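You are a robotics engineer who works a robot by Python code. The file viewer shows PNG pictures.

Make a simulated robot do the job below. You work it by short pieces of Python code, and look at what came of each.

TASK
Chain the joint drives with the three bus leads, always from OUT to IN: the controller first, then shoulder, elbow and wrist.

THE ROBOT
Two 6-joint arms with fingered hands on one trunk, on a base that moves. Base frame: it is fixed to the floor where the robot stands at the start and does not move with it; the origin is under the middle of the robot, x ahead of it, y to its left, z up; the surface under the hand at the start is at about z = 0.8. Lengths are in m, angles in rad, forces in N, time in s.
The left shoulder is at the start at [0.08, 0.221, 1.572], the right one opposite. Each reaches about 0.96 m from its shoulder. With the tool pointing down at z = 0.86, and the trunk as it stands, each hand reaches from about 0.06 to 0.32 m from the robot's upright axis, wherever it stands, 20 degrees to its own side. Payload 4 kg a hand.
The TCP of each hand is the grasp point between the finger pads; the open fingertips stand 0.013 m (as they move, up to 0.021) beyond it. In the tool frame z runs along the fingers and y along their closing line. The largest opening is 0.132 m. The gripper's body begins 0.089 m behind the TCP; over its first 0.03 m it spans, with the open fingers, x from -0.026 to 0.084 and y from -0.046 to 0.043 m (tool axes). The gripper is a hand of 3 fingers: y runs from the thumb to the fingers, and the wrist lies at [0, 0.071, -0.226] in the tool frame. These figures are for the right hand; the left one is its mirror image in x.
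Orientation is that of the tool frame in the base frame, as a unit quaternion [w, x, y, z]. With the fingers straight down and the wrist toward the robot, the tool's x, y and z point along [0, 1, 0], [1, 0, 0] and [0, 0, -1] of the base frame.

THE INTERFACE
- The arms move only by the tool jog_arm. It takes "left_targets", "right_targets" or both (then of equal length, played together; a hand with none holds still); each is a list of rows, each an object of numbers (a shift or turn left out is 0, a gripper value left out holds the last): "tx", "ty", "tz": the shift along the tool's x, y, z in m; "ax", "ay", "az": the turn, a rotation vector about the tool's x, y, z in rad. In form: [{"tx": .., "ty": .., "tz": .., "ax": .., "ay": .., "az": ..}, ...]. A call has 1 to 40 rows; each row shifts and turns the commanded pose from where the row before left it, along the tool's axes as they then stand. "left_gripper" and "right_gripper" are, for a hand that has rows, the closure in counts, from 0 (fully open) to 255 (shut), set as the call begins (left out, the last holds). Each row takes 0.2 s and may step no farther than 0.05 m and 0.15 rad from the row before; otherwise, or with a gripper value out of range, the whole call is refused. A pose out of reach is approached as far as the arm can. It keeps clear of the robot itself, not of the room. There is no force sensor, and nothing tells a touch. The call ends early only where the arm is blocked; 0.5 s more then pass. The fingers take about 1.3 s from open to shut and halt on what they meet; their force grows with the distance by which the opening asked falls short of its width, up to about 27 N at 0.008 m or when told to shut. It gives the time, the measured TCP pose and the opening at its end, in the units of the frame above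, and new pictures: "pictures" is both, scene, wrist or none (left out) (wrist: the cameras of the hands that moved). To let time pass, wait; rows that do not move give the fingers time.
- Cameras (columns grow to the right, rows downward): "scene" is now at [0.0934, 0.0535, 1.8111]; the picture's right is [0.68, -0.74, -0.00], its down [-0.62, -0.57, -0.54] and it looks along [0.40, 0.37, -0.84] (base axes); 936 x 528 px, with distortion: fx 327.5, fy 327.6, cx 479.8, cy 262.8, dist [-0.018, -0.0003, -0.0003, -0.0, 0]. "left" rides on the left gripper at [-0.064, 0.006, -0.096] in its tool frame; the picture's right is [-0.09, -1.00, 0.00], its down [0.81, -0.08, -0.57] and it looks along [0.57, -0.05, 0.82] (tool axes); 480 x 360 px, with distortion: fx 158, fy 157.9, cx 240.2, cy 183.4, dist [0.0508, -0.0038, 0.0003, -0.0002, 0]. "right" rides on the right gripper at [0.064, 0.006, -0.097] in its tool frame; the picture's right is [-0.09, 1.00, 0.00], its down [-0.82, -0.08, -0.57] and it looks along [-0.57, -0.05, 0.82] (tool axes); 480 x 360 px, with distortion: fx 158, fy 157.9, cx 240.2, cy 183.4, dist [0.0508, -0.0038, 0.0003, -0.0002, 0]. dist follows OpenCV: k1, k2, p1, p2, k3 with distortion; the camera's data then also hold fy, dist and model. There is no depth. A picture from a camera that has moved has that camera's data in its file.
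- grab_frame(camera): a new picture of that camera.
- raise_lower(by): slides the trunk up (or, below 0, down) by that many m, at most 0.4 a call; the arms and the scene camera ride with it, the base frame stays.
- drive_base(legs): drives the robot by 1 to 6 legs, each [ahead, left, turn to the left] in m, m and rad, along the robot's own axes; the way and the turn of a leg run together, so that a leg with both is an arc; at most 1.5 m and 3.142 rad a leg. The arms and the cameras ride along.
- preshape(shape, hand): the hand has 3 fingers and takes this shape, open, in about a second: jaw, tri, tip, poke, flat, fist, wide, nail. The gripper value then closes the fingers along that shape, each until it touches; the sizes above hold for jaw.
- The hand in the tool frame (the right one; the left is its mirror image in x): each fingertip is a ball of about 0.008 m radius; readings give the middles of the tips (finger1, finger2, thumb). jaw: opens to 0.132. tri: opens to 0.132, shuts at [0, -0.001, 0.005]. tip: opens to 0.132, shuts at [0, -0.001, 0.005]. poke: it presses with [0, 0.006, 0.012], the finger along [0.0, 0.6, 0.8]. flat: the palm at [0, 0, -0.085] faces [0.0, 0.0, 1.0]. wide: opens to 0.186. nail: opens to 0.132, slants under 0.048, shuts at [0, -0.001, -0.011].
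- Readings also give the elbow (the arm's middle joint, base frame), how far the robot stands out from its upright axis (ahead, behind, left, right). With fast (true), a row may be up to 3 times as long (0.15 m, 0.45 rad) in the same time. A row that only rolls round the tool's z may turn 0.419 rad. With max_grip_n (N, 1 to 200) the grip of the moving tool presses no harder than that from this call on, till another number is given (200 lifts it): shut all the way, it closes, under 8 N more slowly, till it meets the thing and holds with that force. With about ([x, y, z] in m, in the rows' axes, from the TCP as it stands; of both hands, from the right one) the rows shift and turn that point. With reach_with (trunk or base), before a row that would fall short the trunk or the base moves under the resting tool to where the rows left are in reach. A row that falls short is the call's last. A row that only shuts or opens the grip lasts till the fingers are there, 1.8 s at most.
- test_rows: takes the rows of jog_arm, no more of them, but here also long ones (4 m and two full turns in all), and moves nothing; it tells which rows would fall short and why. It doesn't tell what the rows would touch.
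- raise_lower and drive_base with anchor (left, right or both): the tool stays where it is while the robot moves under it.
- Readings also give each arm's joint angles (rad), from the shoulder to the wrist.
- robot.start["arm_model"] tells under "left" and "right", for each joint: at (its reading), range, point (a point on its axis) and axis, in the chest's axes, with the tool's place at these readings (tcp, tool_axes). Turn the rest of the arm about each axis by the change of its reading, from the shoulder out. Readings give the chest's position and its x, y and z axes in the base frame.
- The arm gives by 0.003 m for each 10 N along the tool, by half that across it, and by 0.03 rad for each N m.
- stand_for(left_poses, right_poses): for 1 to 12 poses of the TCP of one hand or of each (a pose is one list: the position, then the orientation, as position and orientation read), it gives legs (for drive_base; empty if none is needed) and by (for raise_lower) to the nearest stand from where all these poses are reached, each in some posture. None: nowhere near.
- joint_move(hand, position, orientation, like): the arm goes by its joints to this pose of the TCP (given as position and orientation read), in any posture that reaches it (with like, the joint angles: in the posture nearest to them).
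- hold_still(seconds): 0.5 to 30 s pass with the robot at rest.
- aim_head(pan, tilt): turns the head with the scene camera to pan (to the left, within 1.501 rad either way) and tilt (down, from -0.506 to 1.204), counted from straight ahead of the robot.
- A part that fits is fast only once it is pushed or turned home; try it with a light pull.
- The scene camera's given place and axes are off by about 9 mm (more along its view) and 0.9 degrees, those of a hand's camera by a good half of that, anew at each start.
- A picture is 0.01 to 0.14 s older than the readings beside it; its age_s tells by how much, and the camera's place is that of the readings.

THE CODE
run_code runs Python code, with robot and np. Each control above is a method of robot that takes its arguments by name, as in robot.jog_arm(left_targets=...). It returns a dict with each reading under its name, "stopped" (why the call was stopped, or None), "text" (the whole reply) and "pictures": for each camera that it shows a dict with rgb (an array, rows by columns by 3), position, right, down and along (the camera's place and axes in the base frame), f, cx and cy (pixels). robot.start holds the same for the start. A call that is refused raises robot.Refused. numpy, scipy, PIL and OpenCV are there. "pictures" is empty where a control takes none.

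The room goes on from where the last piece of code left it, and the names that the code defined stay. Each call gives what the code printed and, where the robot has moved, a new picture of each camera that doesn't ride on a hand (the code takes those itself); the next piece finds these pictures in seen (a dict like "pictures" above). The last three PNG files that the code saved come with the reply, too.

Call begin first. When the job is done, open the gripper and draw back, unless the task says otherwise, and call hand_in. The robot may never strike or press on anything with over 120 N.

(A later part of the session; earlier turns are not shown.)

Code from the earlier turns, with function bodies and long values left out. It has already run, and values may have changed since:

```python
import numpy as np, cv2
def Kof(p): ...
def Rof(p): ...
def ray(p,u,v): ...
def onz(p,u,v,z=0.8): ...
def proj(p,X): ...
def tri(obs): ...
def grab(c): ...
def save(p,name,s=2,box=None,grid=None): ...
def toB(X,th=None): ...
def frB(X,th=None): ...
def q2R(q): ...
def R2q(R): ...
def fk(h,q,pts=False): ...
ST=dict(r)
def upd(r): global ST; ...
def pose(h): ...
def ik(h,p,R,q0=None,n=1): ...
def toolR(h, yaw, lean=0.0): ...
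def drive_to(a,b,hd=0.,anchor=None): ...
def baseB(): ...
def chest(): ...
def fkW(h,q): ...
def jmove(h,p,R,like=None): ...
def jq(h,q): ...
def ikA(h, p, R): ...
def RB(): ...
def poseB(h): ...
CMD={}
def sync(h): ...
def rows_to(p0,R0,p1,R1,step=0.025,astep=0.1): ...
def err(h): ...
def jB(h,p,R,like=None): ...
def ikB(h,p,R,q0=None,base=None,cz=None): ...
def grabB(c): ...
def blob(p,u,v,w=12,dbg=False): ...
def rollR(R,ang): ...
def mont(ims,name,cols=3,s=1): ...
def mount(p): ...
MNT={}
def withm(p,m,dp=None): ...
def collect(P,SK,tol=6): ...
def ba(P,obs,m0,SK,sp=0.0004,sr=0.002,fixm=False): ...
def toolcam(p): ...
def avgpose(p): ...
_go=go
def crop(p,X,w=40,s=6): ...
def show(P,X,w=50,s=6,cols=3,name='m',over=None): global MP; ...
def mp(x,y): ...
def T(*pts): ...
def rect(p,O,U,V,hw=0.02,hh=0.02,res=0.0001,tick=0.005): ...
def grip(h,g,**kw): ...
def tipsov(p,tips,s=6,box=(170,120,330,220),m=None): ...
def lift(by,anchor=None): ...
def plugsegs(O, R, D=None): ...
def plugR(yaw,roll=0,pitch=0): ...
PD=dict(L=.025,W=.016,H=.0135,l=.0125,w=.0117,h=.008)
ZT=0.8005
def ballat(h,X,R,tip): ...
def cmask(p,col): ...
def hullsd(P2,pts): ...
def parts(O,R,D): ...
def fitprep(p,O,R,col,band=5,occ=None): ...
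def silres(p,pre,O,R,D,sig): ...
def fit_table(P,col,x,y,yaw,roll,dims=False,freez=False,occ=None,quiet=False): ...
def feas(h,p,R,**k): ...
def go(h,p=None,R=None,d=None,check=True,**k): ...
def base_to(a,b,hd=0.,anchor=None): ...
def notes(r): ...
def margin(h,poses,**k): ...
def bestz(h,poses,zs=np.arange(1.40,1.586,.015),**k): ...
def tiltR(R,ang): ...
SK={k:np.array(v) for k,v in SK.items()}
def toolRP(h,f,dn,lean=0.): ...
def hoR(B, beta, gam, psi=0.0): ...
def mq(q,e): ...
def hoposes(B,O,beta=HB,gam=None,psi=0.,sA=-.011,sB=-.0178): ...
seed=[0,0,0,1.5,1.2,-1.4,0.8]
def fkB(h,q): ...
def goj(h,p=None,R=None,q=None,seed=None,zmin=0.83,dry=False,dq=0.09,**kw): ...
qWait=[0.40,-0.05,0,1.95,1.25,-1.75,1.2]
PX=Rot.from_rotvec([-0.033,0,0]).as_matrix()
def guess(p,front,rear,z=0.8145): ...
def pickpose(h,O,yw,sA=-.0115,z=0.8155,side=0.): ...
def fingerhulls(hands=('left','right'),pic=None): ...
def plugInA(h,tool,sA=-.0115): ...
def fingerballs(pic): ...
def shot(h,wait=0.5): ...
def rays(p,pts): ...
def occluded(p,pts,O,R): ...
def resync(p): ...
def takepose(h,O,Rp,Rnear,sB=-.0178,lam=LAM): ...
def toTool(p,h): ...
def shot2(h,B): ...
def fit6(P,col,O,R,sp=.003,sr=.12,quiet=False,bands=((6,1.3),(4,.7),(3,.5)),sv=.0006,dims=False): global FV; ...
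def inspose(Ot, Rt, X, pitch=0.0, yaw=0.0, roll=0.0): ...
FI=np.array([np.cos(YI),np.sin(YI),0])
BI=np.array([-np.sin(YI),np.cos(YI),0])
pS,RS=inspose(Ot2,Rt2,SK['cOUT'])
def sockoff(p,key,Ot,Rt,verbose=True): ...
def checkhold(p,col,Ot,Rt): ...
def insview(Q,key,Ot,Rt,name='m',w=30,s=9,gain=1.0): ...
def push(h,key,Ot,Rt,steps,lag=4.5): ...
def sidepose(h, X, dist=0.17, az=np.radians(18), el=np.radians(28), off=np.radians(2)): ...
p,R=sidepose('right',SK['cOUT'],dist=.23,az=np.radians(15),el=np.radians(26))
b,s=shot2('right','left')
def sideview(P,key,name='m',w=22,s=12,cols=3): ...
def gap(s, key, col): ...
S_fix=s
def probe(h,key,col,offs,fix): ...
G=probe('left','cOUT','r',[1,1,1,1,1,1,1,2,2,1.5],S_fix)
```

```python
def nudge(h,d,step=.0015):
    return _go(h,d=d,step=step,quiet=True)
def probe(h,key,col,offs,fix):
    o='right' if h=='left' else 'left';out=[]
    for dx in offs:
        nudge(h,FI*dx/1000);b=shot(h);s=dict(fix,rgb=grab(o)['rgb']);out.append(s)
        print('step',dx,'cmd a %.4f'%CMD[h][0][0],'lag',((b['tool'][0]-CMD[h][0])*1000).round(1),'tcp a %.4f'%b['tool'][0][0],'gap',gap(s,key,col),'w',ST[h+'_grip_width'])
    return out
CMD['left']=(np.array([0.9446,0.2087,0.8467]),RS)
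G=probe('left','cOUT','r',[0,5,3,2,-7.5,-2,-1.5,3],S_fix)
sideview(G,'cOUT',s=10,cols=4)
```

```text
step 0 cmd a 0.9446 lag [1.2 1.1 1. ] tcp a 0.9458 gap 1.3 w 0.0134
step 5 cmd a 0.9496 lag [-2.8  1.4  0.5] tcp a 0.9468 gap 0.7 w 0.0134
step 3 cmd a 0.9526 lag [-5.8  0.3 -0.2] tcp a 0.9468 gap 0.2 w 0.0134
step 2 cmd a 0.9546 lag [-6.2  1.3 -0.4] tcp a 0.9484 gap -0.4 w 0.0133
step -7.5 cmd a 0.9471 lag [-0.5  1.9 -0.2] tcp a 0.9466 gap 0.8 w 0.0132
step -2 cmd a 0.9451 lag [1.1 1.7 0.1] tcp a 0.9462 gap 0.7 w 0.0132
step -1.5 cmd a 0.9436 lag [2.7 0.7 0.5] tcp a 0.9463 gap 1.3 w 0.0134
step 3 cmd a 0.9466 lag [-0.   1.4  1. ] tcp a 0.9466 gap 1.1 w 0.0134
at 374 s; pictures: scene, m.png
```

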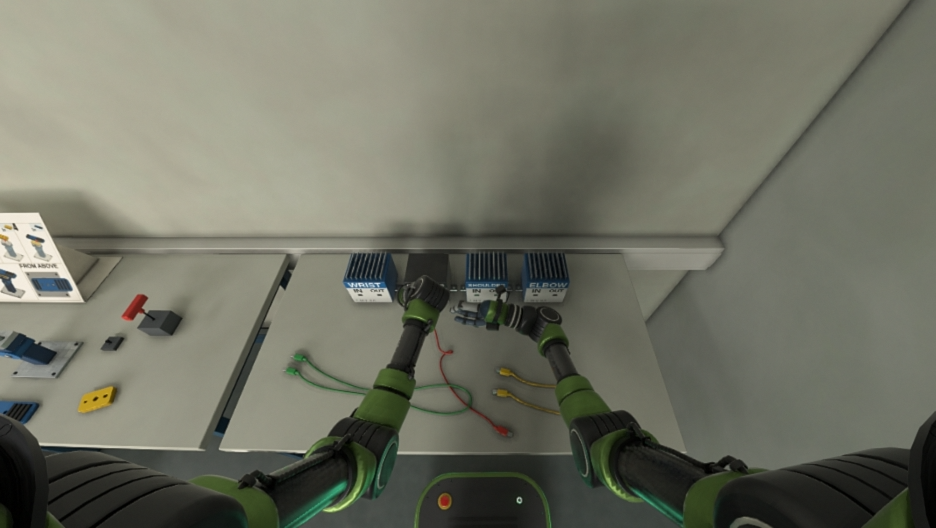

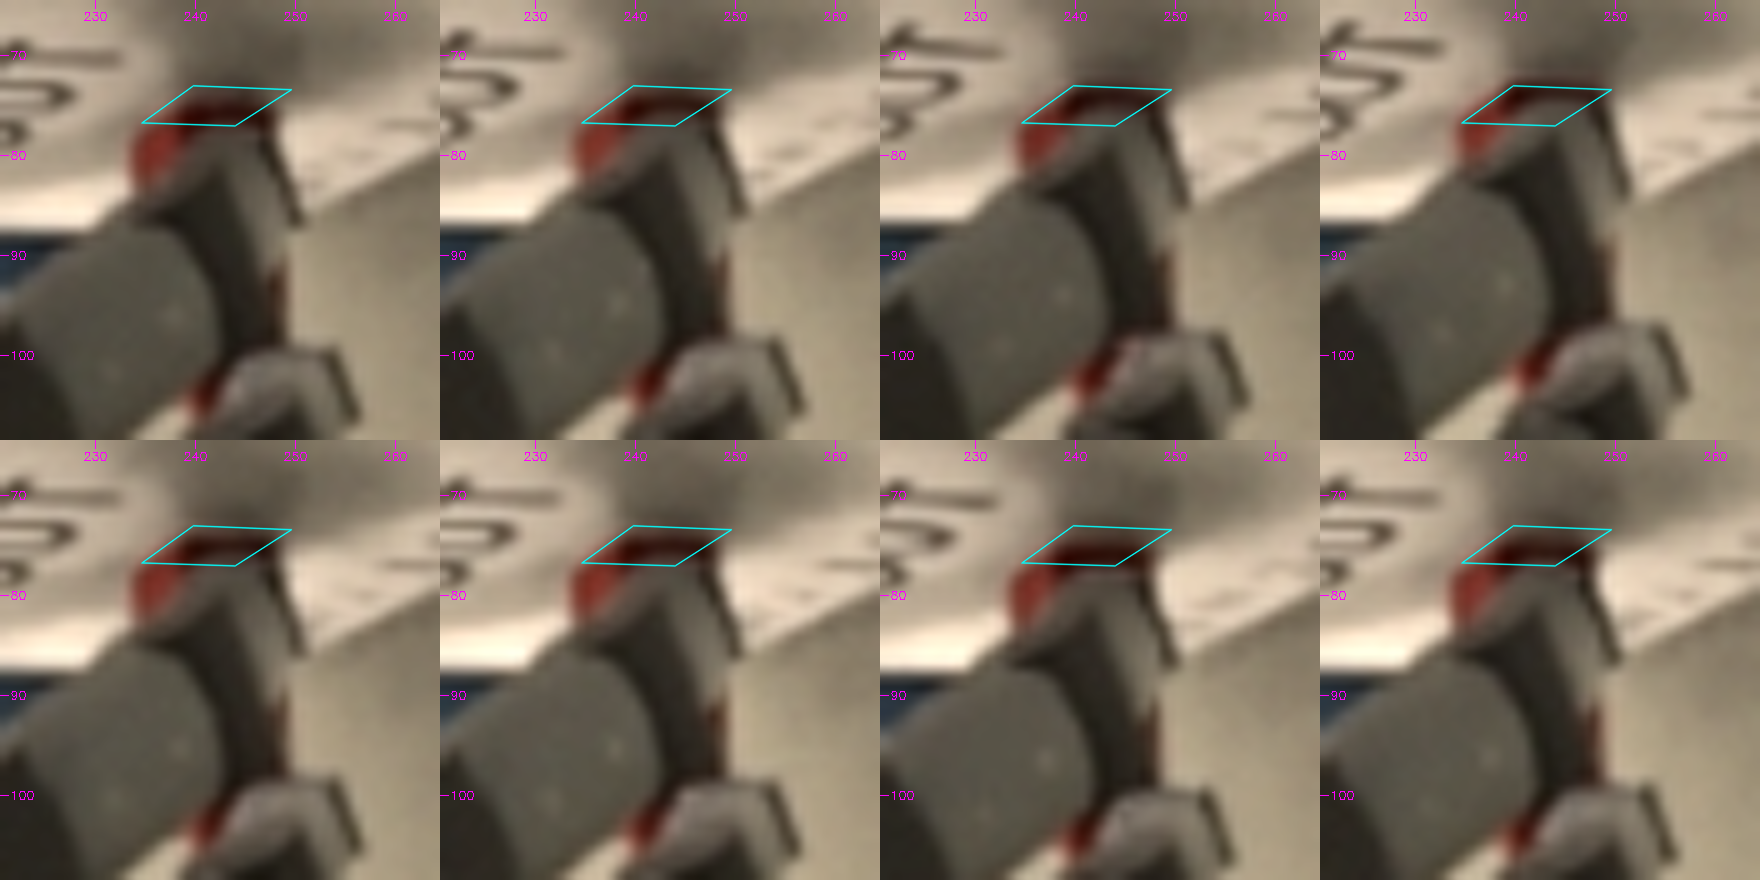

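```python
nudge('left',BI*.0012+[0,0,.0004])
G=probe('left','cOUT','r',[4,3,2,-7],S_fix)
grip('left',196);G.append(dict(S_fix,rgb=grab('right')['rgb']));print(gap(G[-1],'cOUT','r'))
t,R=CMD['left'];nudge('left',-R[:,2]*.025,.006);G.append(dict(S_fix,rgb=grab('right')['rgb']));print(gap(G[-1],'cOUT','r'))
sideview(G,'cOUT',s=12,cols=3)
Lq=shot('left');save(Lq,'l',s=4,box=(140,90,340,260))
```

```text
step 4 cmd a 0.9506 lag [-3.8  0.8  0.3] tcp a 0.9468 gap 0.7 w 0.0135
step 3 cmd a 0.9536 lag [-5.3  0.4 -0.4] tcp a 0.9483 gap -0.0 w 0.0135
step 2 cmd a 0.9556 lag [-7.9  0.5 -0.5] tcp a 0.9477 gap -0.4 w 0.0135
step -7 cmd a 0.9486 lag [-1.4  0.4  0.6] tcp a 0.9472 gap 0.7 w 0.0134
left grip 196 w 0.0308 [[-0.0118, 0.0232, 0.0051], [0.0128, 0.0242, 0.0051], [-0.0003, -0.0243, 0.0041]]
0.6
0.7
at 383 s; pictures: scene, m.png, l.png
```

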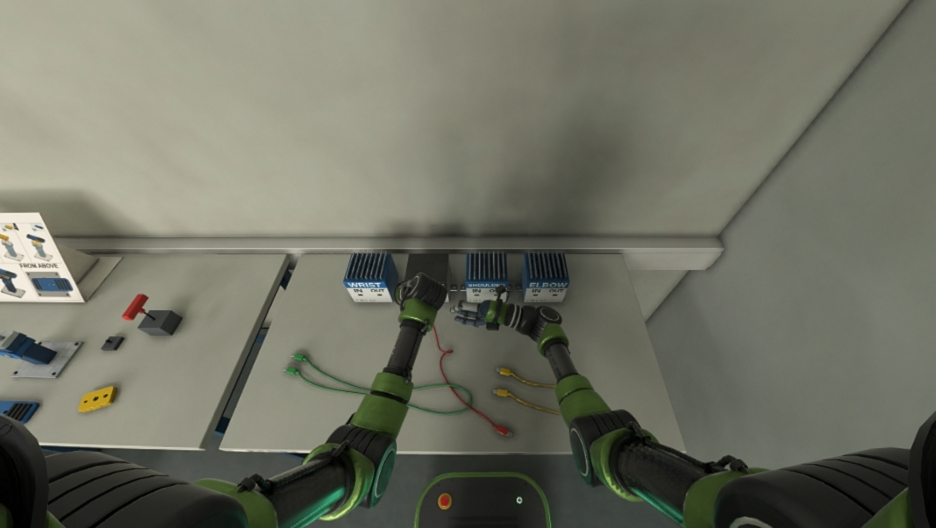

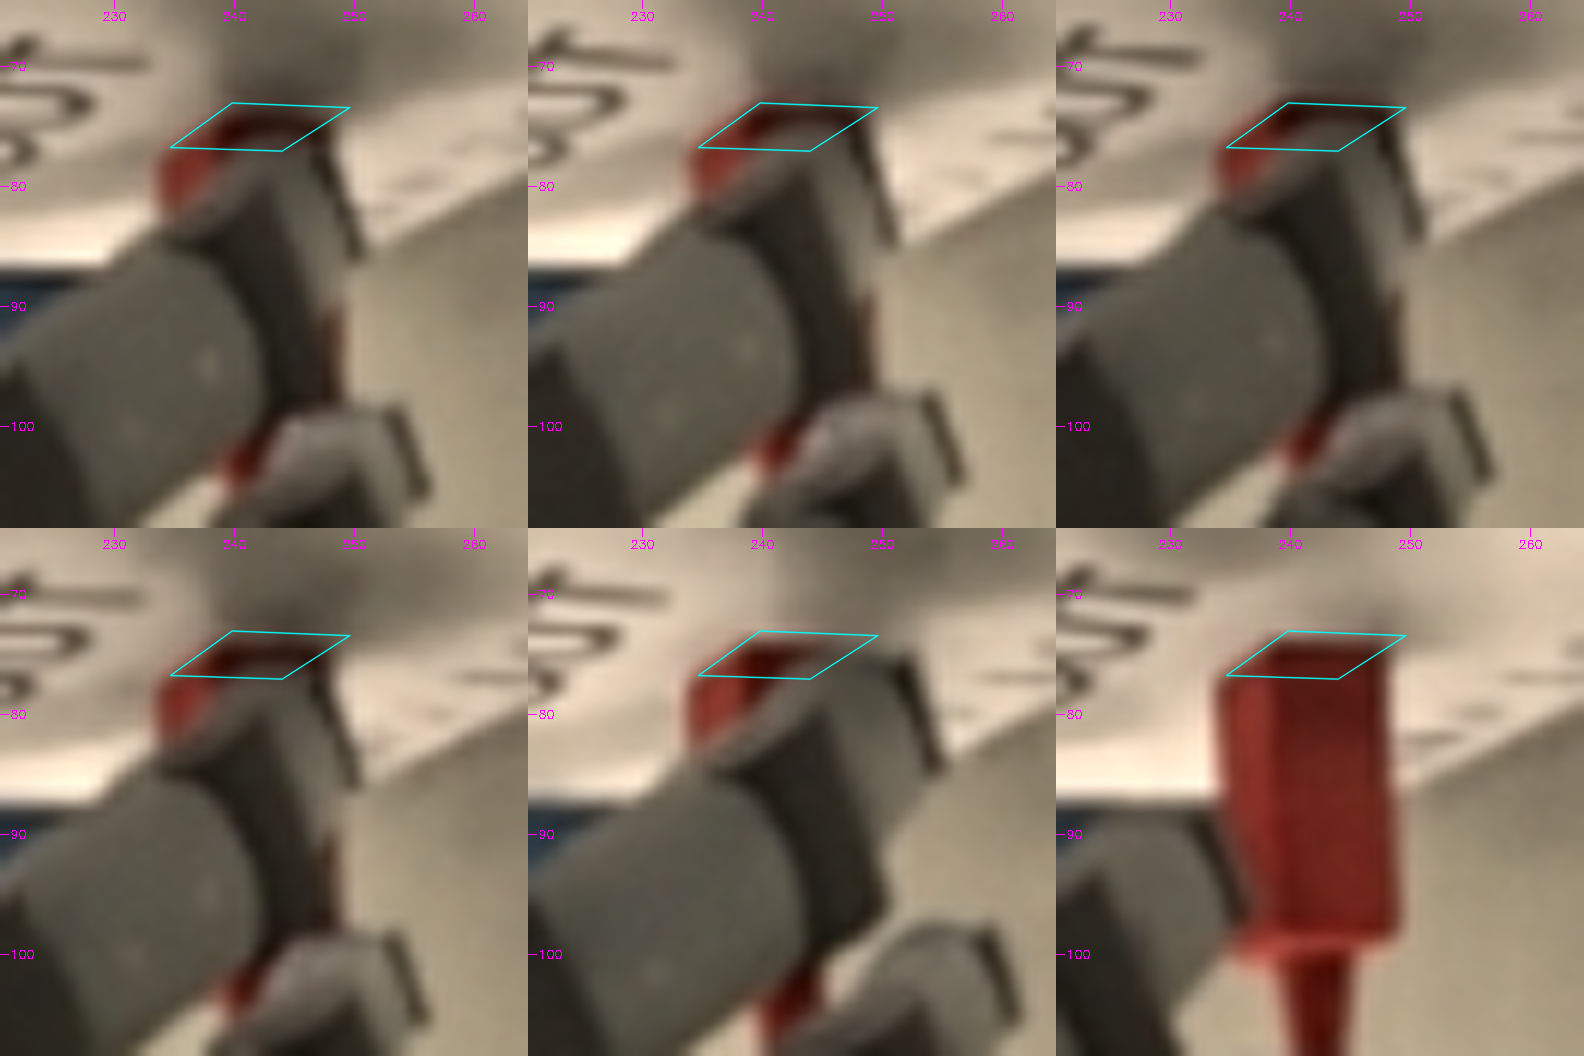

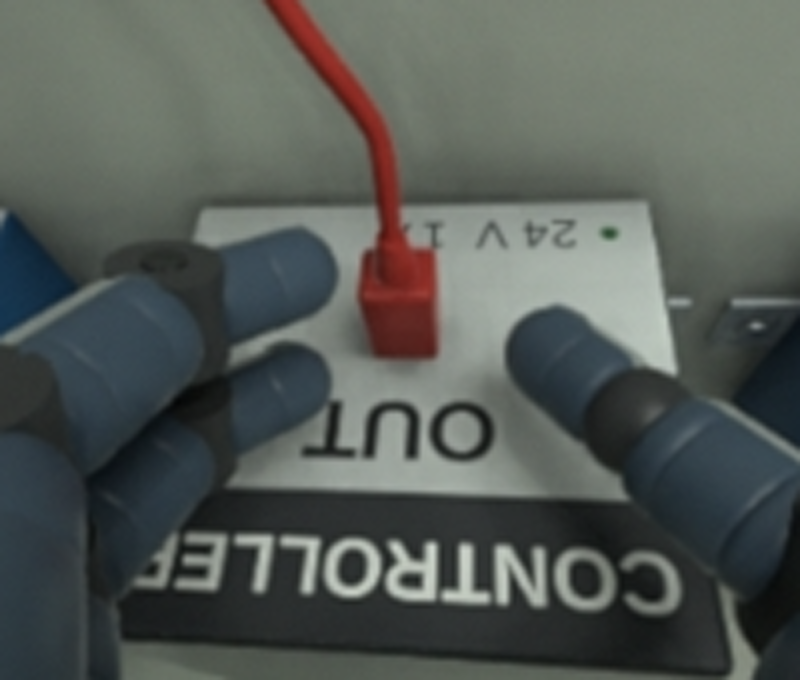

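```python
sync('left');sync('right')
go('right',d=[-.04,-.07,.04]);goj('right',q=qWait)
go('left',d=[-.04,0,.05]);go('left',d=[-.06,0,.03])
lift(1.54-ST['chest position'][2])
goj('left',q=qWait)
base_to(0.22,0.07,0)
S=grabB('scene');save(S,'s',s=4,box=(320,230,640,440),grid=20)
```

```text
right at [0.8324 0.0391 0.9428] err mm [-2.2 -0.6 -1.6] deg [ 0.05  0.15 -0.04] w 0.0137 q [ 0.04  0.04  0.    1.32  1.84 -1.46  1.21]
right at [ 0.8238 -0.1589  1.0131] err [-1.8  1.  -1.6] [ 0.27  0.06 -0.35] w 0.0137 q [ 0.4  -0.07  0.    1.96  1.25 -1.75  1.2 ]
left at [0.8976 0.2144 0.9221] err mm [1.5 1.2 2.6] deg [0. 0. 0.] w 0.0305 q [-0.25  0.08  0.    1.72 -0.7  -1.44 -1.37]
left at [0.8356 0.2144 0.9515] err mm [-0.5  1.2  2. ] deg [0. 0. 0.] w 0.0302 q [-0.29 -0.06  0.    1.96 -0.71 -1.54 -1.41]
chest z 1.5411 left [0.8361 0.2133 1.0308] right [ 0.8253 -0.1581  1.0933]
left at [0.8259 0.2553 1.0965] err [-0.2 -0.1 -0.6] [-0.11  0.45  0.07] w 0.0302 q [ 0.41 -0.06  0.    1.96  1.25 -1.76  1.21]
base [ 0.2269  0.0691 -0.0013]
at 399 s; pictures: scene, s.png
```

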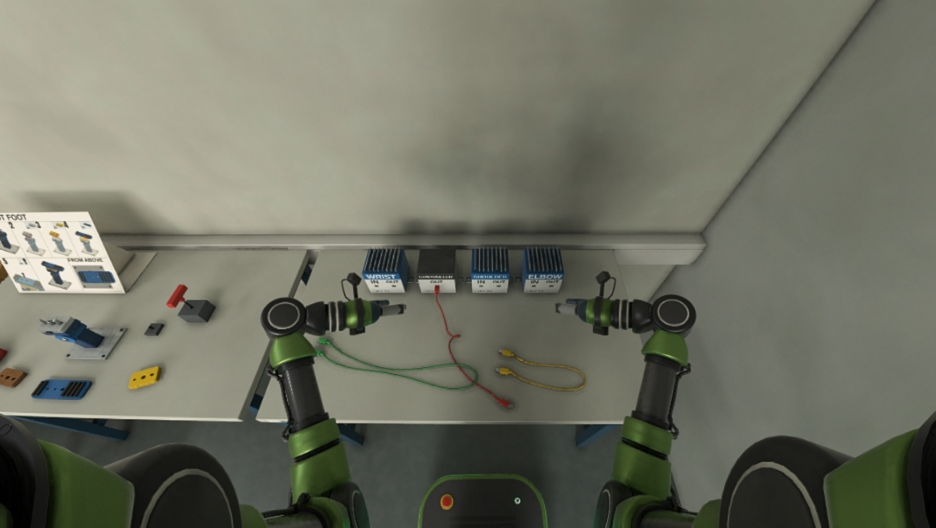

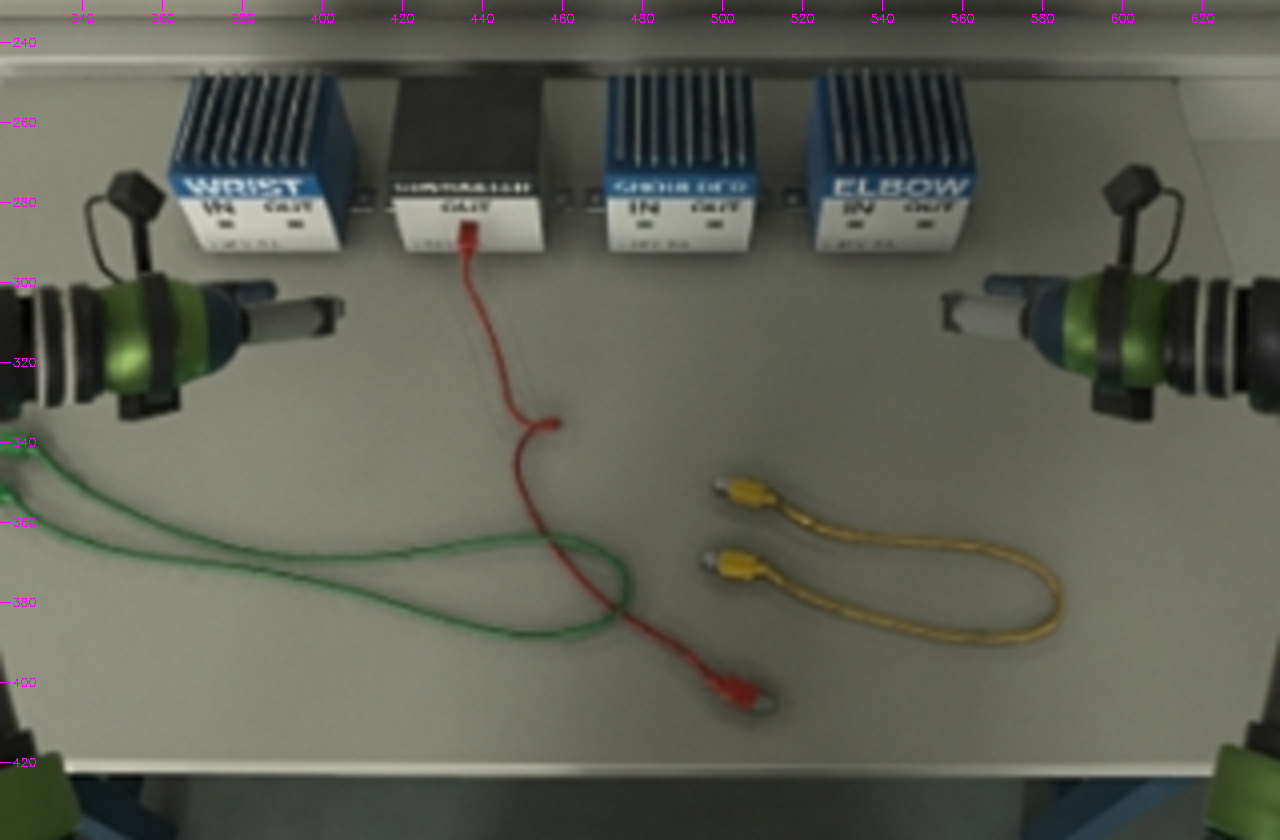

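```python
a=onz(S,508.5,404,.808);b=onz(S,499,400.5,.808);yw=np.arctan2(*(a-b)[1::-1]);print(a,b,yw)
Rg=toolR('left',yw,0);c=(a+b)/2
for sd_ in([-.6,.2,0,1,-.3,-.6,-2.6],[-.6,.2,0,1,.3,-.6,2.6]):
    for z in(.815,.87,.95): print(z,feas('left',[c[0],c[1],z],Rg,q0=sd_))
goj('left',[c[0],c[1],.87],Rg,seed=[-.6,.2,0,1,-.3,-.6,-2.6],dry=True)
```

```text
[ 0.6028 -0.0194  0.808 ] [0.6126 0.0073 0.808 ] -1.919728970055869
0.815 (np.True_, array([-0.8408, -0.0069,  0.    ,  1.317 , -0.4729, -0.7305, -2.3858]))
0.87 (np.True_, array([-0.8407, -0.051 ,  0.    ,  1.5315, -0.4035, -0.8849, -2.4859]))
0.95 (np.True_, array([-0.8405, -0.069 ,  0.    ,  1.7841, -0.3472, -1.1034, -2.5885]))
0.815 (np.False_, array([-0.5529, -0.0501,  0.    ,  1.2904,  0.2924, -0.5043,  3.002 ]))
0.87 (np.False_, array([-0.5309, -0.1129,  0.    ,  1.5286,  0.2684, -0.6772,  3.002 ]))
0.95 (np.False_, array([-0.5107, -0.1519,  0.    ,  1.8028,  0.2387, -0.9076,  3.002 ]))
path [[0.742, 0.271, 1.095], [0.794, 0.223, 1.073], [0.807, 0.143, 1.059], [0.771, 0.049, 1.03], [0.696, -0.018, 0.973], [0.628, -0.029, 0.907], [0.608, -0.006, 0.87]] q [-0.84 -0.05  0.    1.53 -0.4  -0.88 -2.49]
at 399 s; pictures: none, as the robot has not moved
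```

```python
grip('left',150)
goj('left',[c[0],c[1],.86],Rg,seed=[-.6,.2,0,1,-.3,-.6,-2.6])
P=[shot('left')];resync(P[0]);save(P[0],'l',grid=20)
O,R,yw,_=fit_table(P,'r',a[0],a[1],yw,np.pi/2)
show(P,O-R[:,0]*.008,w=35,s=10,over=plugsegs(O,R))
```

```text
left grip 150 w 0.0539 [[-0.0115, 0.035, 0.0043], [0.0121, 0.0352, 0.0047], [-0.0002, -0.0357, 0.0047]]
left at [ 0.6064 -0.006   0.8636] err [-1.3 -0.   3.6] [-0.05  0.1   0.17] w 0.0539 q [-0.85 -0.05  0.    1.51 -0.42 -0.87 -2.46]
O [ 0.5878 -0.017   0.8077] yaw -2.010 roll 1.571 pitch 0.000 rms 0.205
at 411 s; pictures: scene, l.png, m.png
```

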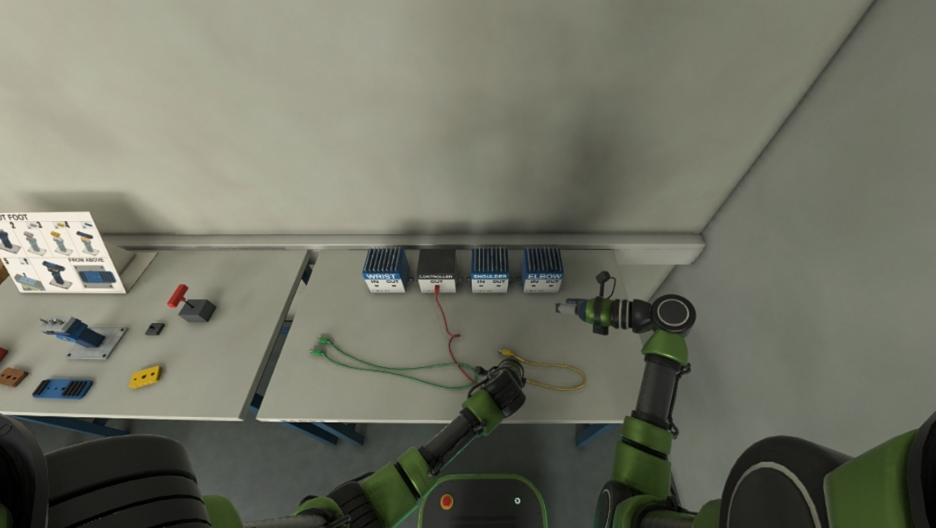

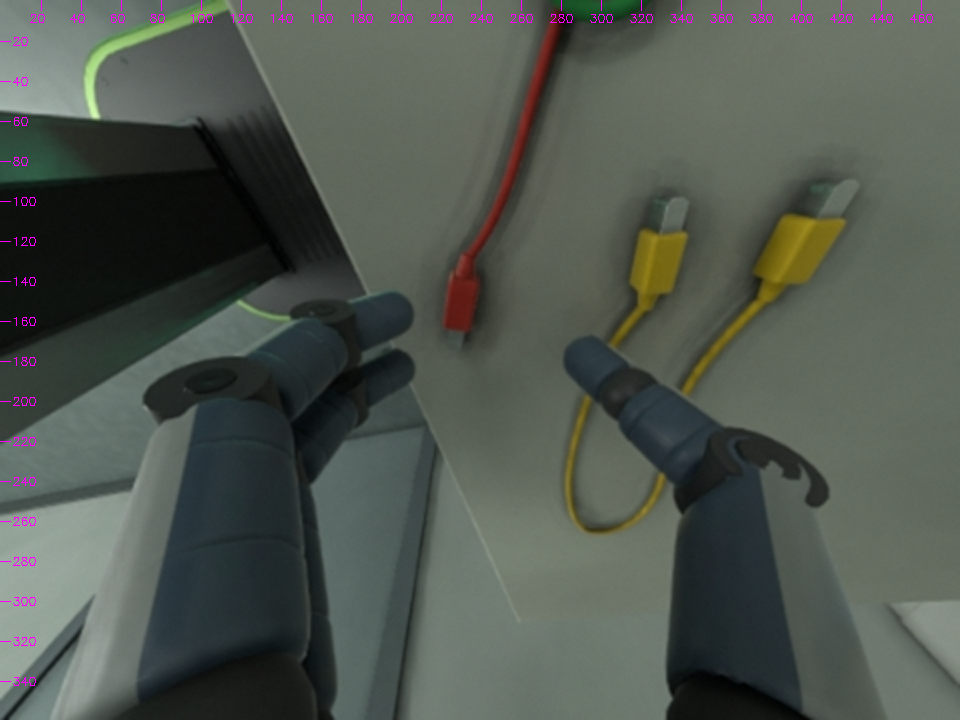

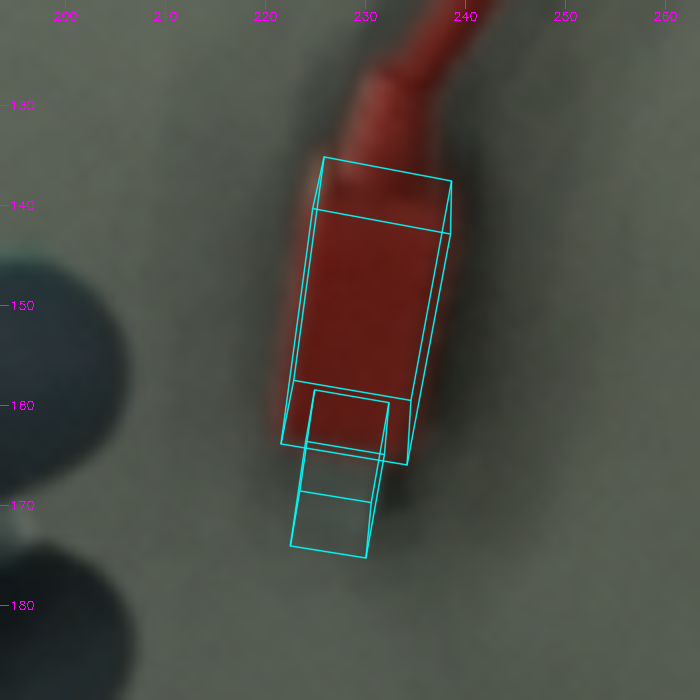

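```python
PD.update(W=.0145,H=.0132)
def zoomrow(P,name='m',box=(180,120,300,230),s=5,gain=1.5):
    x0,y0,x1,y1=box
    mont([cv2.resize(np.clip(i['rgb'][y0:y1,x0:x1]*gain,0,255).astype(np.uint8),None,fx=s,fy=s,interpolation=cv2.INTER_CUBIC) for i in P],name,cols=min(3,len(P)))
def pick(h,col,O,yw,P0,g=205,side=0.):
    grip(h,g)
    p,Rg=pickpose(h,O,yw,side=side);go(h,p+[0,0,.018],Rg)
    P=[shot(h)];resync(P[0])
    O,R,yw,c=fit_table(P0+P,col,O[0],O[1],yw,np.pi/2)
    if c>.26: zoomrow(P);raise RuntimeError('poor fit')
    p,Rg=pickpose(h,O,yw,side=side,z=0.8152)
    go(h,p+[0,0,.010],Rg,quiet=True);go(h,p,step=.004);P.append(shot(h))
    grip(h,255,max_grip_n=12)
    go(h,d=[0,0,.015],step=.005);P.append(shot(h));print(ST[h+'_fingertips'])
    zoomrow(P);return P
P=pick('left','r',O,yw,P)
```

```text
left grip 205 w 0.0251 [[-0.0119, 0.0193, 0.0051], [0.0127, 0.0205, 0.0051], [0.0001, -0.0209, 0.0048]]
left at [ 0.5932 -0.0057  0.8333] err mm [ 0.9  0.6 -0.2] deg [ 0.04 -0.13 -0.01] w 0.0253 q [-0.85 -0.05  0.    1.42 -0.36 -0.78 -2.55]
O [ 0.588  -0.0168  0.8077] yaw -2.009 roll 1.571 pitch 0.000 rms 0.159 
left at [ 0.5917 -0.0067  0.815 ] err mm [-0.7 -0.6 -0.2] deg [-0.06 -0.18 -0.04] w 0.0259 q [-0.86 -0.03  0.    1.35 -0.39 -0.73 -2.51]
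left grip 255 w 0.0128 [[-0.012, 0.0106, 0.0061], [0.0122, 0.0119, 0.005], [0.0, -0.0136, 0.0032]]
left at [ 0.5913 -0.0061  0.8302] err mm [-1.1  0.1  0. ] deg [-0.07 -0.18 -0.2 ] w 0.0128 q [-0.86 -0.05  0.    1.42 -0.37 -0.78 -2.54]
[[-0.012, 0.0106, 0.0061], [0.0122, 0.0119, 0.005], [0.0, -0.0136, 0.0032]]
at 420 s; pictures: scene, m.png
```

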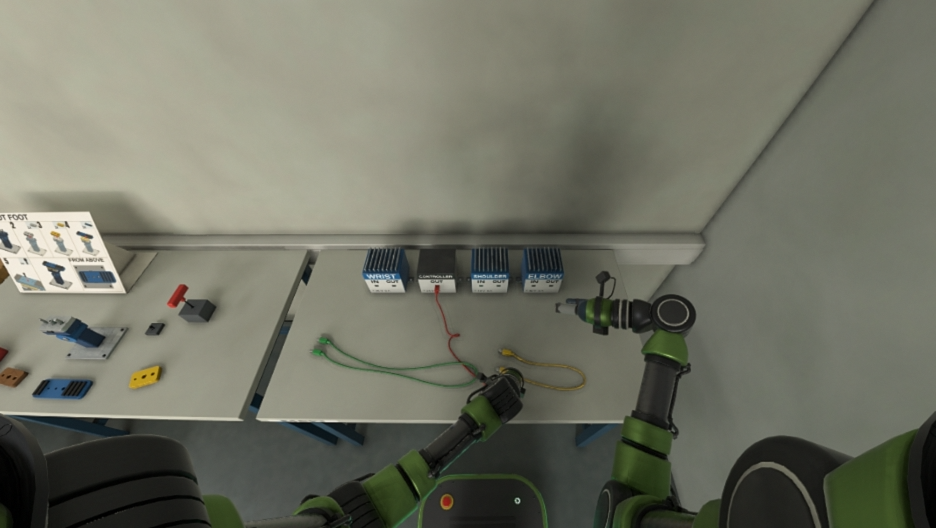

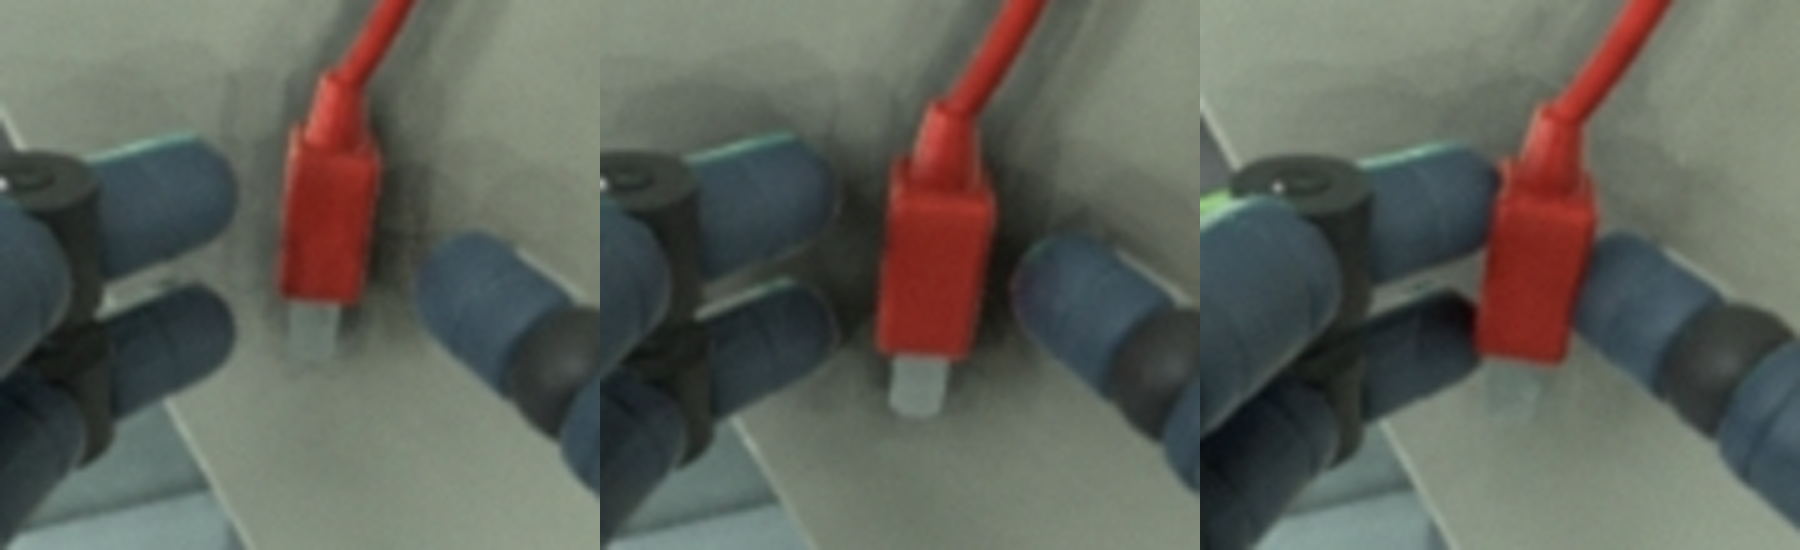

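```python
def scn(name='s',box=(320,230,640,440),s=4):
    S=grabB('scene');save(S,name,s=s,box=box,grid=20);return S
go('left',[0.635,-0.055,0.845],toolR('left',-1.9,0)@PX,step=.01)
S=scn('s1')
go('left',[0.70,-0.09,0.88],toolR('left',-1.3,0)@PX,step=.01,astep=.06)
S=scn('s2')
```

```text
left at [ 0.6345 -0.0549  0.8444] err mm [-0.5  0.1 -0.6] deg [-0.    0.14 -0.23] w 0.0128 q [-0.87  0.13  0.    1.25 -0.44 -0.84 -2.4 ]
left at [ 0.6994 -0.089   0.88  ] err mm [-0.6  1.   0. ] deg [-0.15 -0.25 -0.23] w 0.0128 q [-0.87  0.4   0.    0.97 -0.66 -1.15 -1.8 ]
at 425 s; pictures: scene, s1.png, s2.png
```

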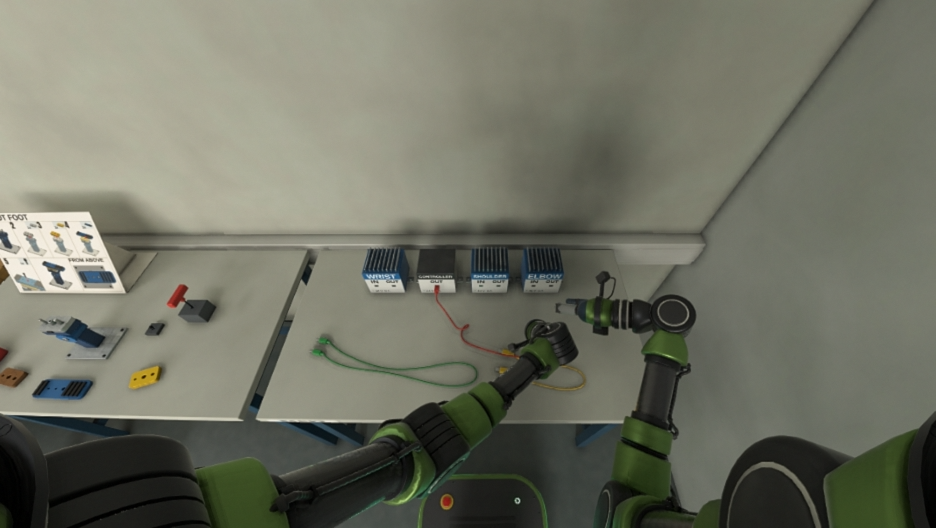

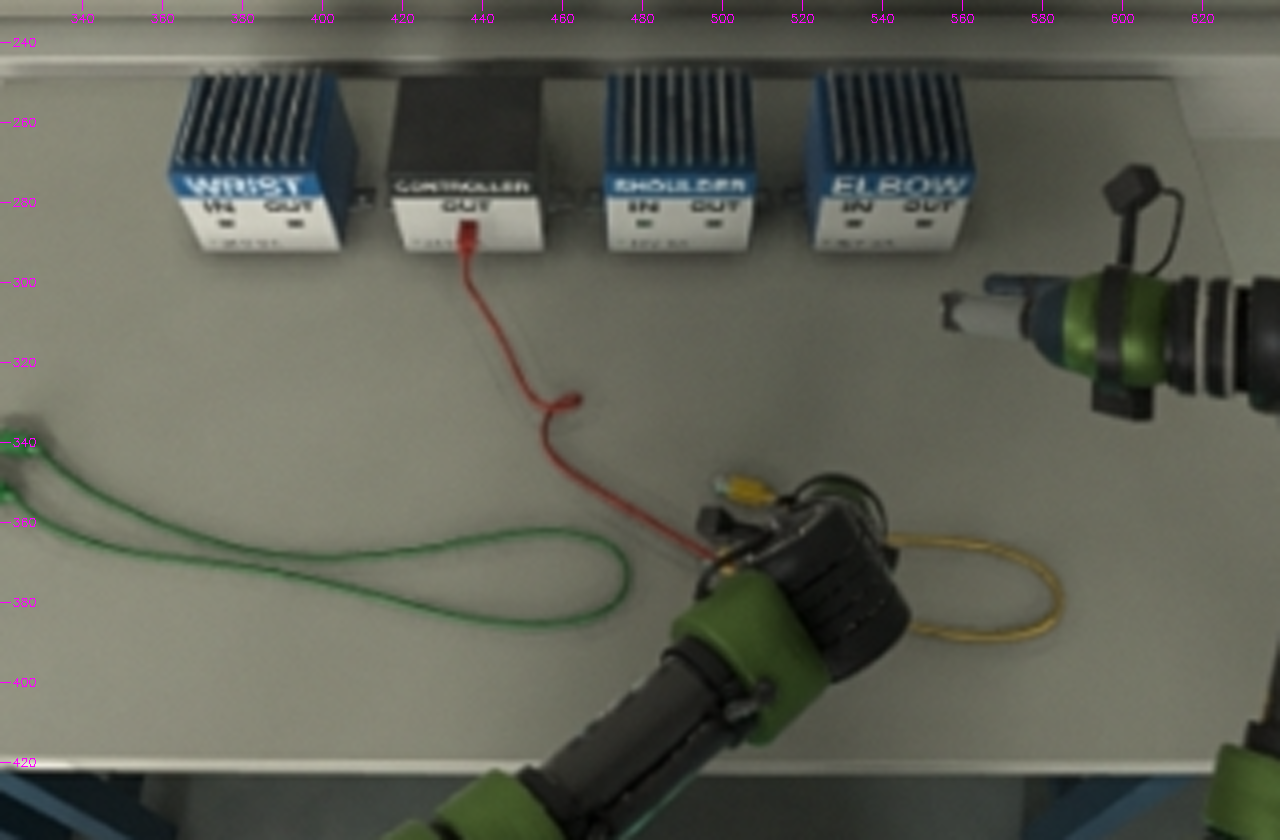

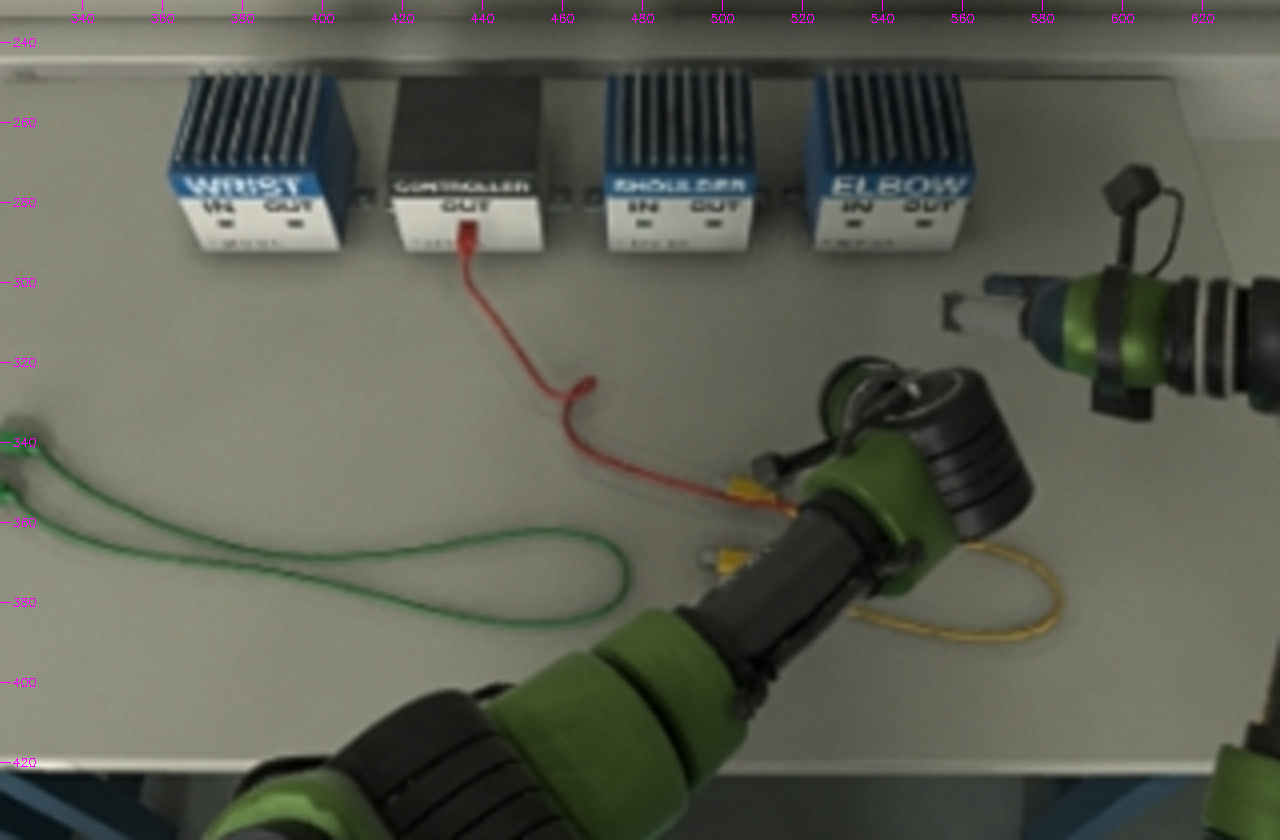

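```python
def armballs(h,p,R,q):
    c,C=chest();_,_,Pj=fk(h,q,True);el=RB().T@(c+C@Pj[3]);sg=1 if h=='right' else -1
    L=[(p+R@np.array(x),r) for x,r in(([0,0,0],.03),([0,0,-.05],.055),([0,0,-.11],.048),([sg*.068,.006,-.105],.03),([0,.03,-.17],.045),([0,.071,-.226],.065))]
    w=L[-1][0];L+=[(w+(el-w)*u,.05) for u in(.25,.5,.75)]+[(el,.07)]
    return np.array([np.r_[x,r] for x,r in L])
def clearance(h,p,R,q):
    o='right' if h=='left' else 'left';A_=armballs(h,p,R,q);B_=armballs(o,*poseB(o),ST[o+'_joint angles'])
    d=np.linalg.norm(A_[:,None,:3]-B_[None,:,:3],axis=2)-A_[:,None,3]-B_[None,:,3]
    # boxes as one block, bench top and back wall
    lo=np.array([.96,-.22,.7]);hi=np.array([1.25,.45,.94]);db=np.linalg.norm(np.maximum(0,np.maximum(lo-A_[:,:3],A_[:,:3]-hi)),axis=1)-A_[:,3]
    dt=(A_[1:,2]-A_[1:,3]-ZT).min();dw=(1.17-A_[:,0]-A_[:,3]).min()
    return np.array([d.min(),db.min(),dt,dw])
_goj=goj
def goj(h,p=None,R=None,q=None,seed=None,cmin=0.015,**k):
    q0=np.array(ST[h+'_joint angles']);q1=q
    if q is None:
        ok,q1=feas(h,p,R,q0=seed if seed is not None else q0)
        if not ok: raise RuntimeError(f'infeasible {q1}')
    cl=np.array([clearance(h,*fkB(h,qq),qq) for qq in np.linspace(q0,np.array(q1,float),25)])
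    m=cl[1:].min(0);print(' clearance (arm,boxes,top,wall)',m.round(3),'start',cl[0].round(3))
    if not k.get('dry') and (m<np.minimum(np.array([cmin,.015,.0,.03]),cl[0]-.004)).any(): raise RuntimeError('too close')
    return _goj(h,p,R,q,seed,**k)
print(clearance('left',*poseB('left'),ST['left_joint angles']))
qWait=[0.65,-0.05,0,1.95,1.25,-1.6,1.2]
goj('right',q=qWait)
Oh=np.array([0.71,0.08,0.96]);f,HP=hoposes('right',Oh)
goj('left',[0.73,0.06,0.94],toolR('left',-0.3,0),seed=[-.6,.2,0,1,-.6,-1.2,-1.3],dq=.05)
S=scn('s1')
goj('left',*HP['left'],seed=seed,dq=.05)
S=scn('s2')
```

```text
[-0.0219  0.2042  0.0745  0.4142]
 clearance (arm,boxes,top,wall) [-0.022  0.235  0.276  0.389] start [-0.025  0.244  0.275  0.406]
right at [ 0.7489 -0.2746  1.1057] err [-2.5  0.7  0.8] [-0.09 -0.12  0.21] w 0.0137 q [ 0.67 -0.06  0.    1.96  1.26 -1.62  1.19]
 clearance (arm,boxes,top,wall) [0.077 0.179 0.077 0.385] start [0.076 0.209 0.075 0.419]
left at [0.7291 0.0601 0.9401] err [-0.9  0.1  0.1] [-0.04 -0.11 -0.13] w 0.012 q [-0.62  0.32  0.    1.28 -0.68 -1.79 -1.34]
 clearance (arm,boxes,top,wall) [0.169 0.187 0.077 0.39 ] start [0.155 0.185 0.136 0.389]
left at [0.7116 0.0841 0.9718] err [-2.2 -0.7  0.6] [ 0.14 -0.31 -0.05] w 0.0116 q [ 0.04 -0.07  0.    1.37  1.54 -1.58  0.42]
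at 441 s; pictures: scene, s1.png, s2.png
```

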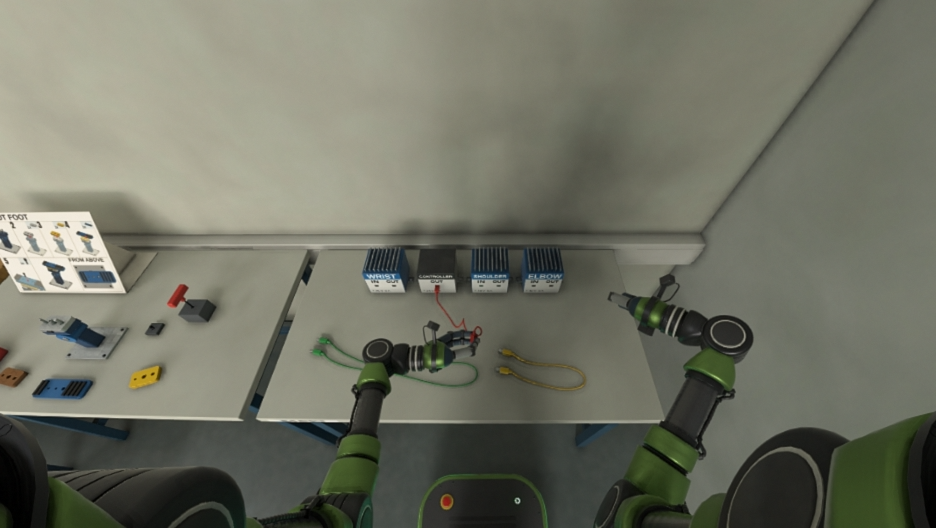

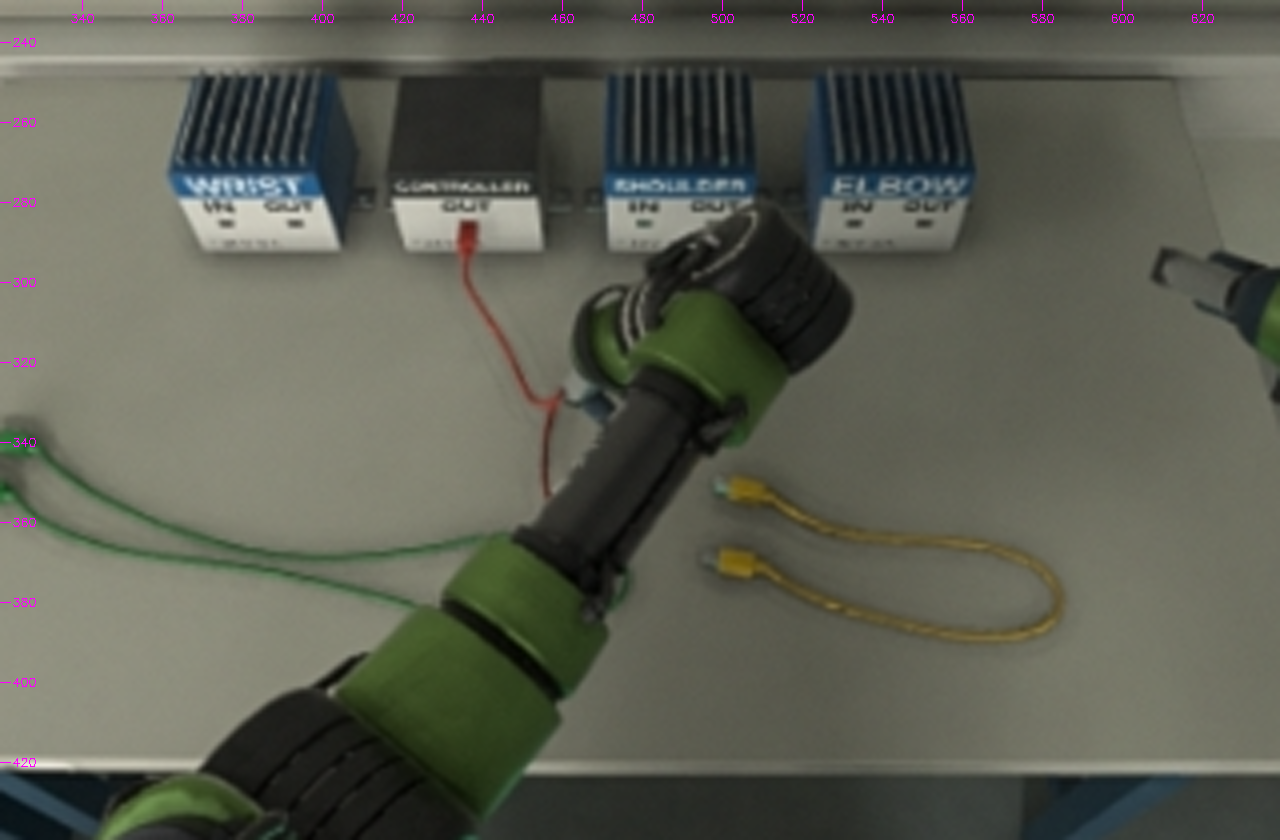

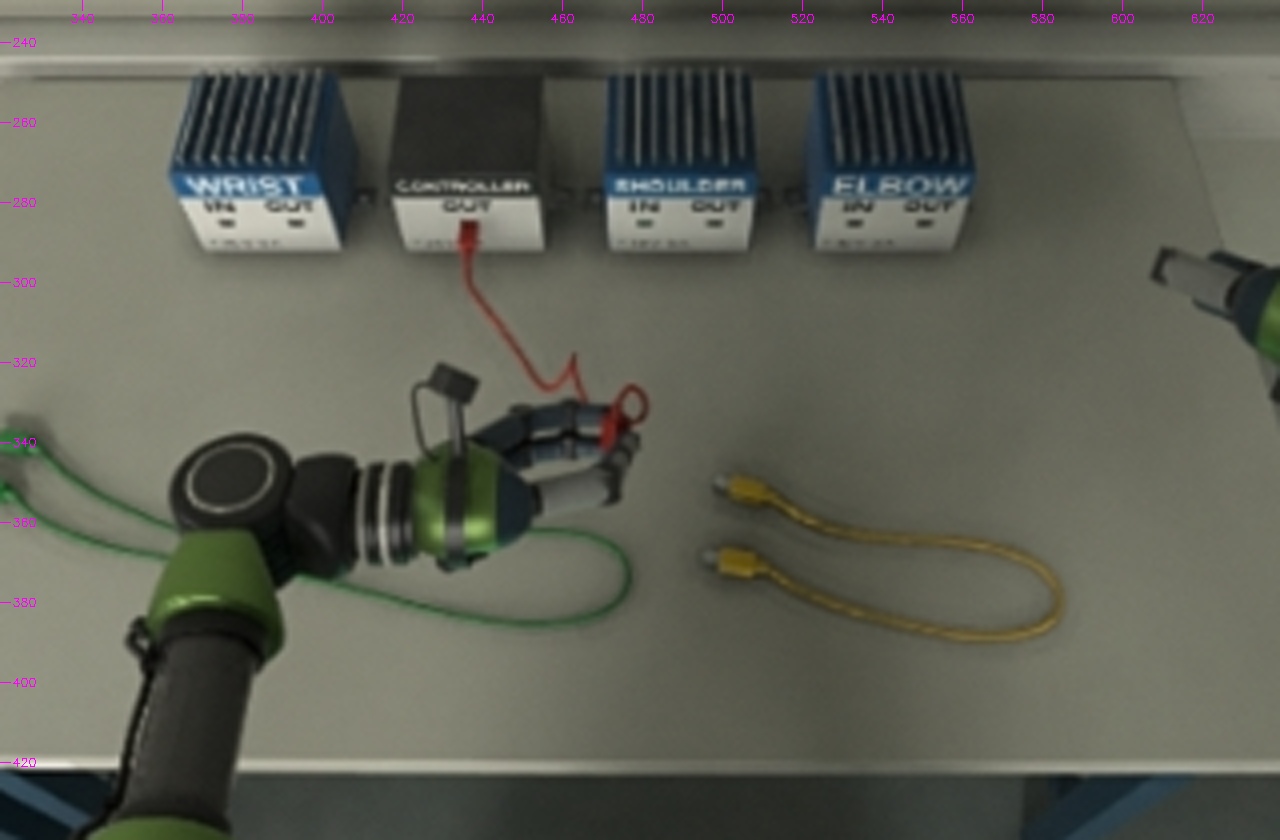

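```python
grip('right',170)
p,R=HP['right']
goj('right',p-R[:,2]*.09,R,seed=seed)
go('right',p-R[:,2]*.06,R)
P=list(shot2('left','right'));resync(P[0]);resync(P[1])
mont(P,'l',cols=2,s=2)
Og,Rp0=plugInA('left',P[1]['tool'])
O,Rp=fit6(P,'r',Og,Rp0)
show(P,O-Rp[:,0]*.012,w=40,s=9,over=plugsegs(O,Rp))
```

```text
right grip 170 w 0.044 [[0.0117, 0.0299, 0.0053], [-0.0118, 0.0301, 0.0056], [0.0, -0.0308, 0.0041]]
 clearance (arm,boxes,top,wall) [0.028 0.218 0.233 0.378] start [0.311 0.248 0.287 0.395]
right at [0.7028 0.0257 1.0498] err [-2.5  0.5  0.9] [-0.15 -0.13 -0.09] w 0.0443 q [-0.    0.04  0.    1.74  1.27 -1.83  1.23]
right at [0.7093 0.0425 1.024 ] err mm [-1.1 -0.1 -1. ] deg [-0.15 -0.13 -0.09] w 0.0443 q [-0.04  0.05  0.    1.65  1.25 -1.77  1.17]
fit6 d(f,w,t) mm [-1.4 -0.7  0.7] rot deg [-2.3  4.1  5. ] sd [0.6 0.5 0.5] [1.  0.4 1.1] views [[1.5, 0.3, -0.3, -0.2], [-1.5, -0.3, 0.4, 0.5]] rms 0.161
at 446 s; pictures: scene, l.png, m.png
```

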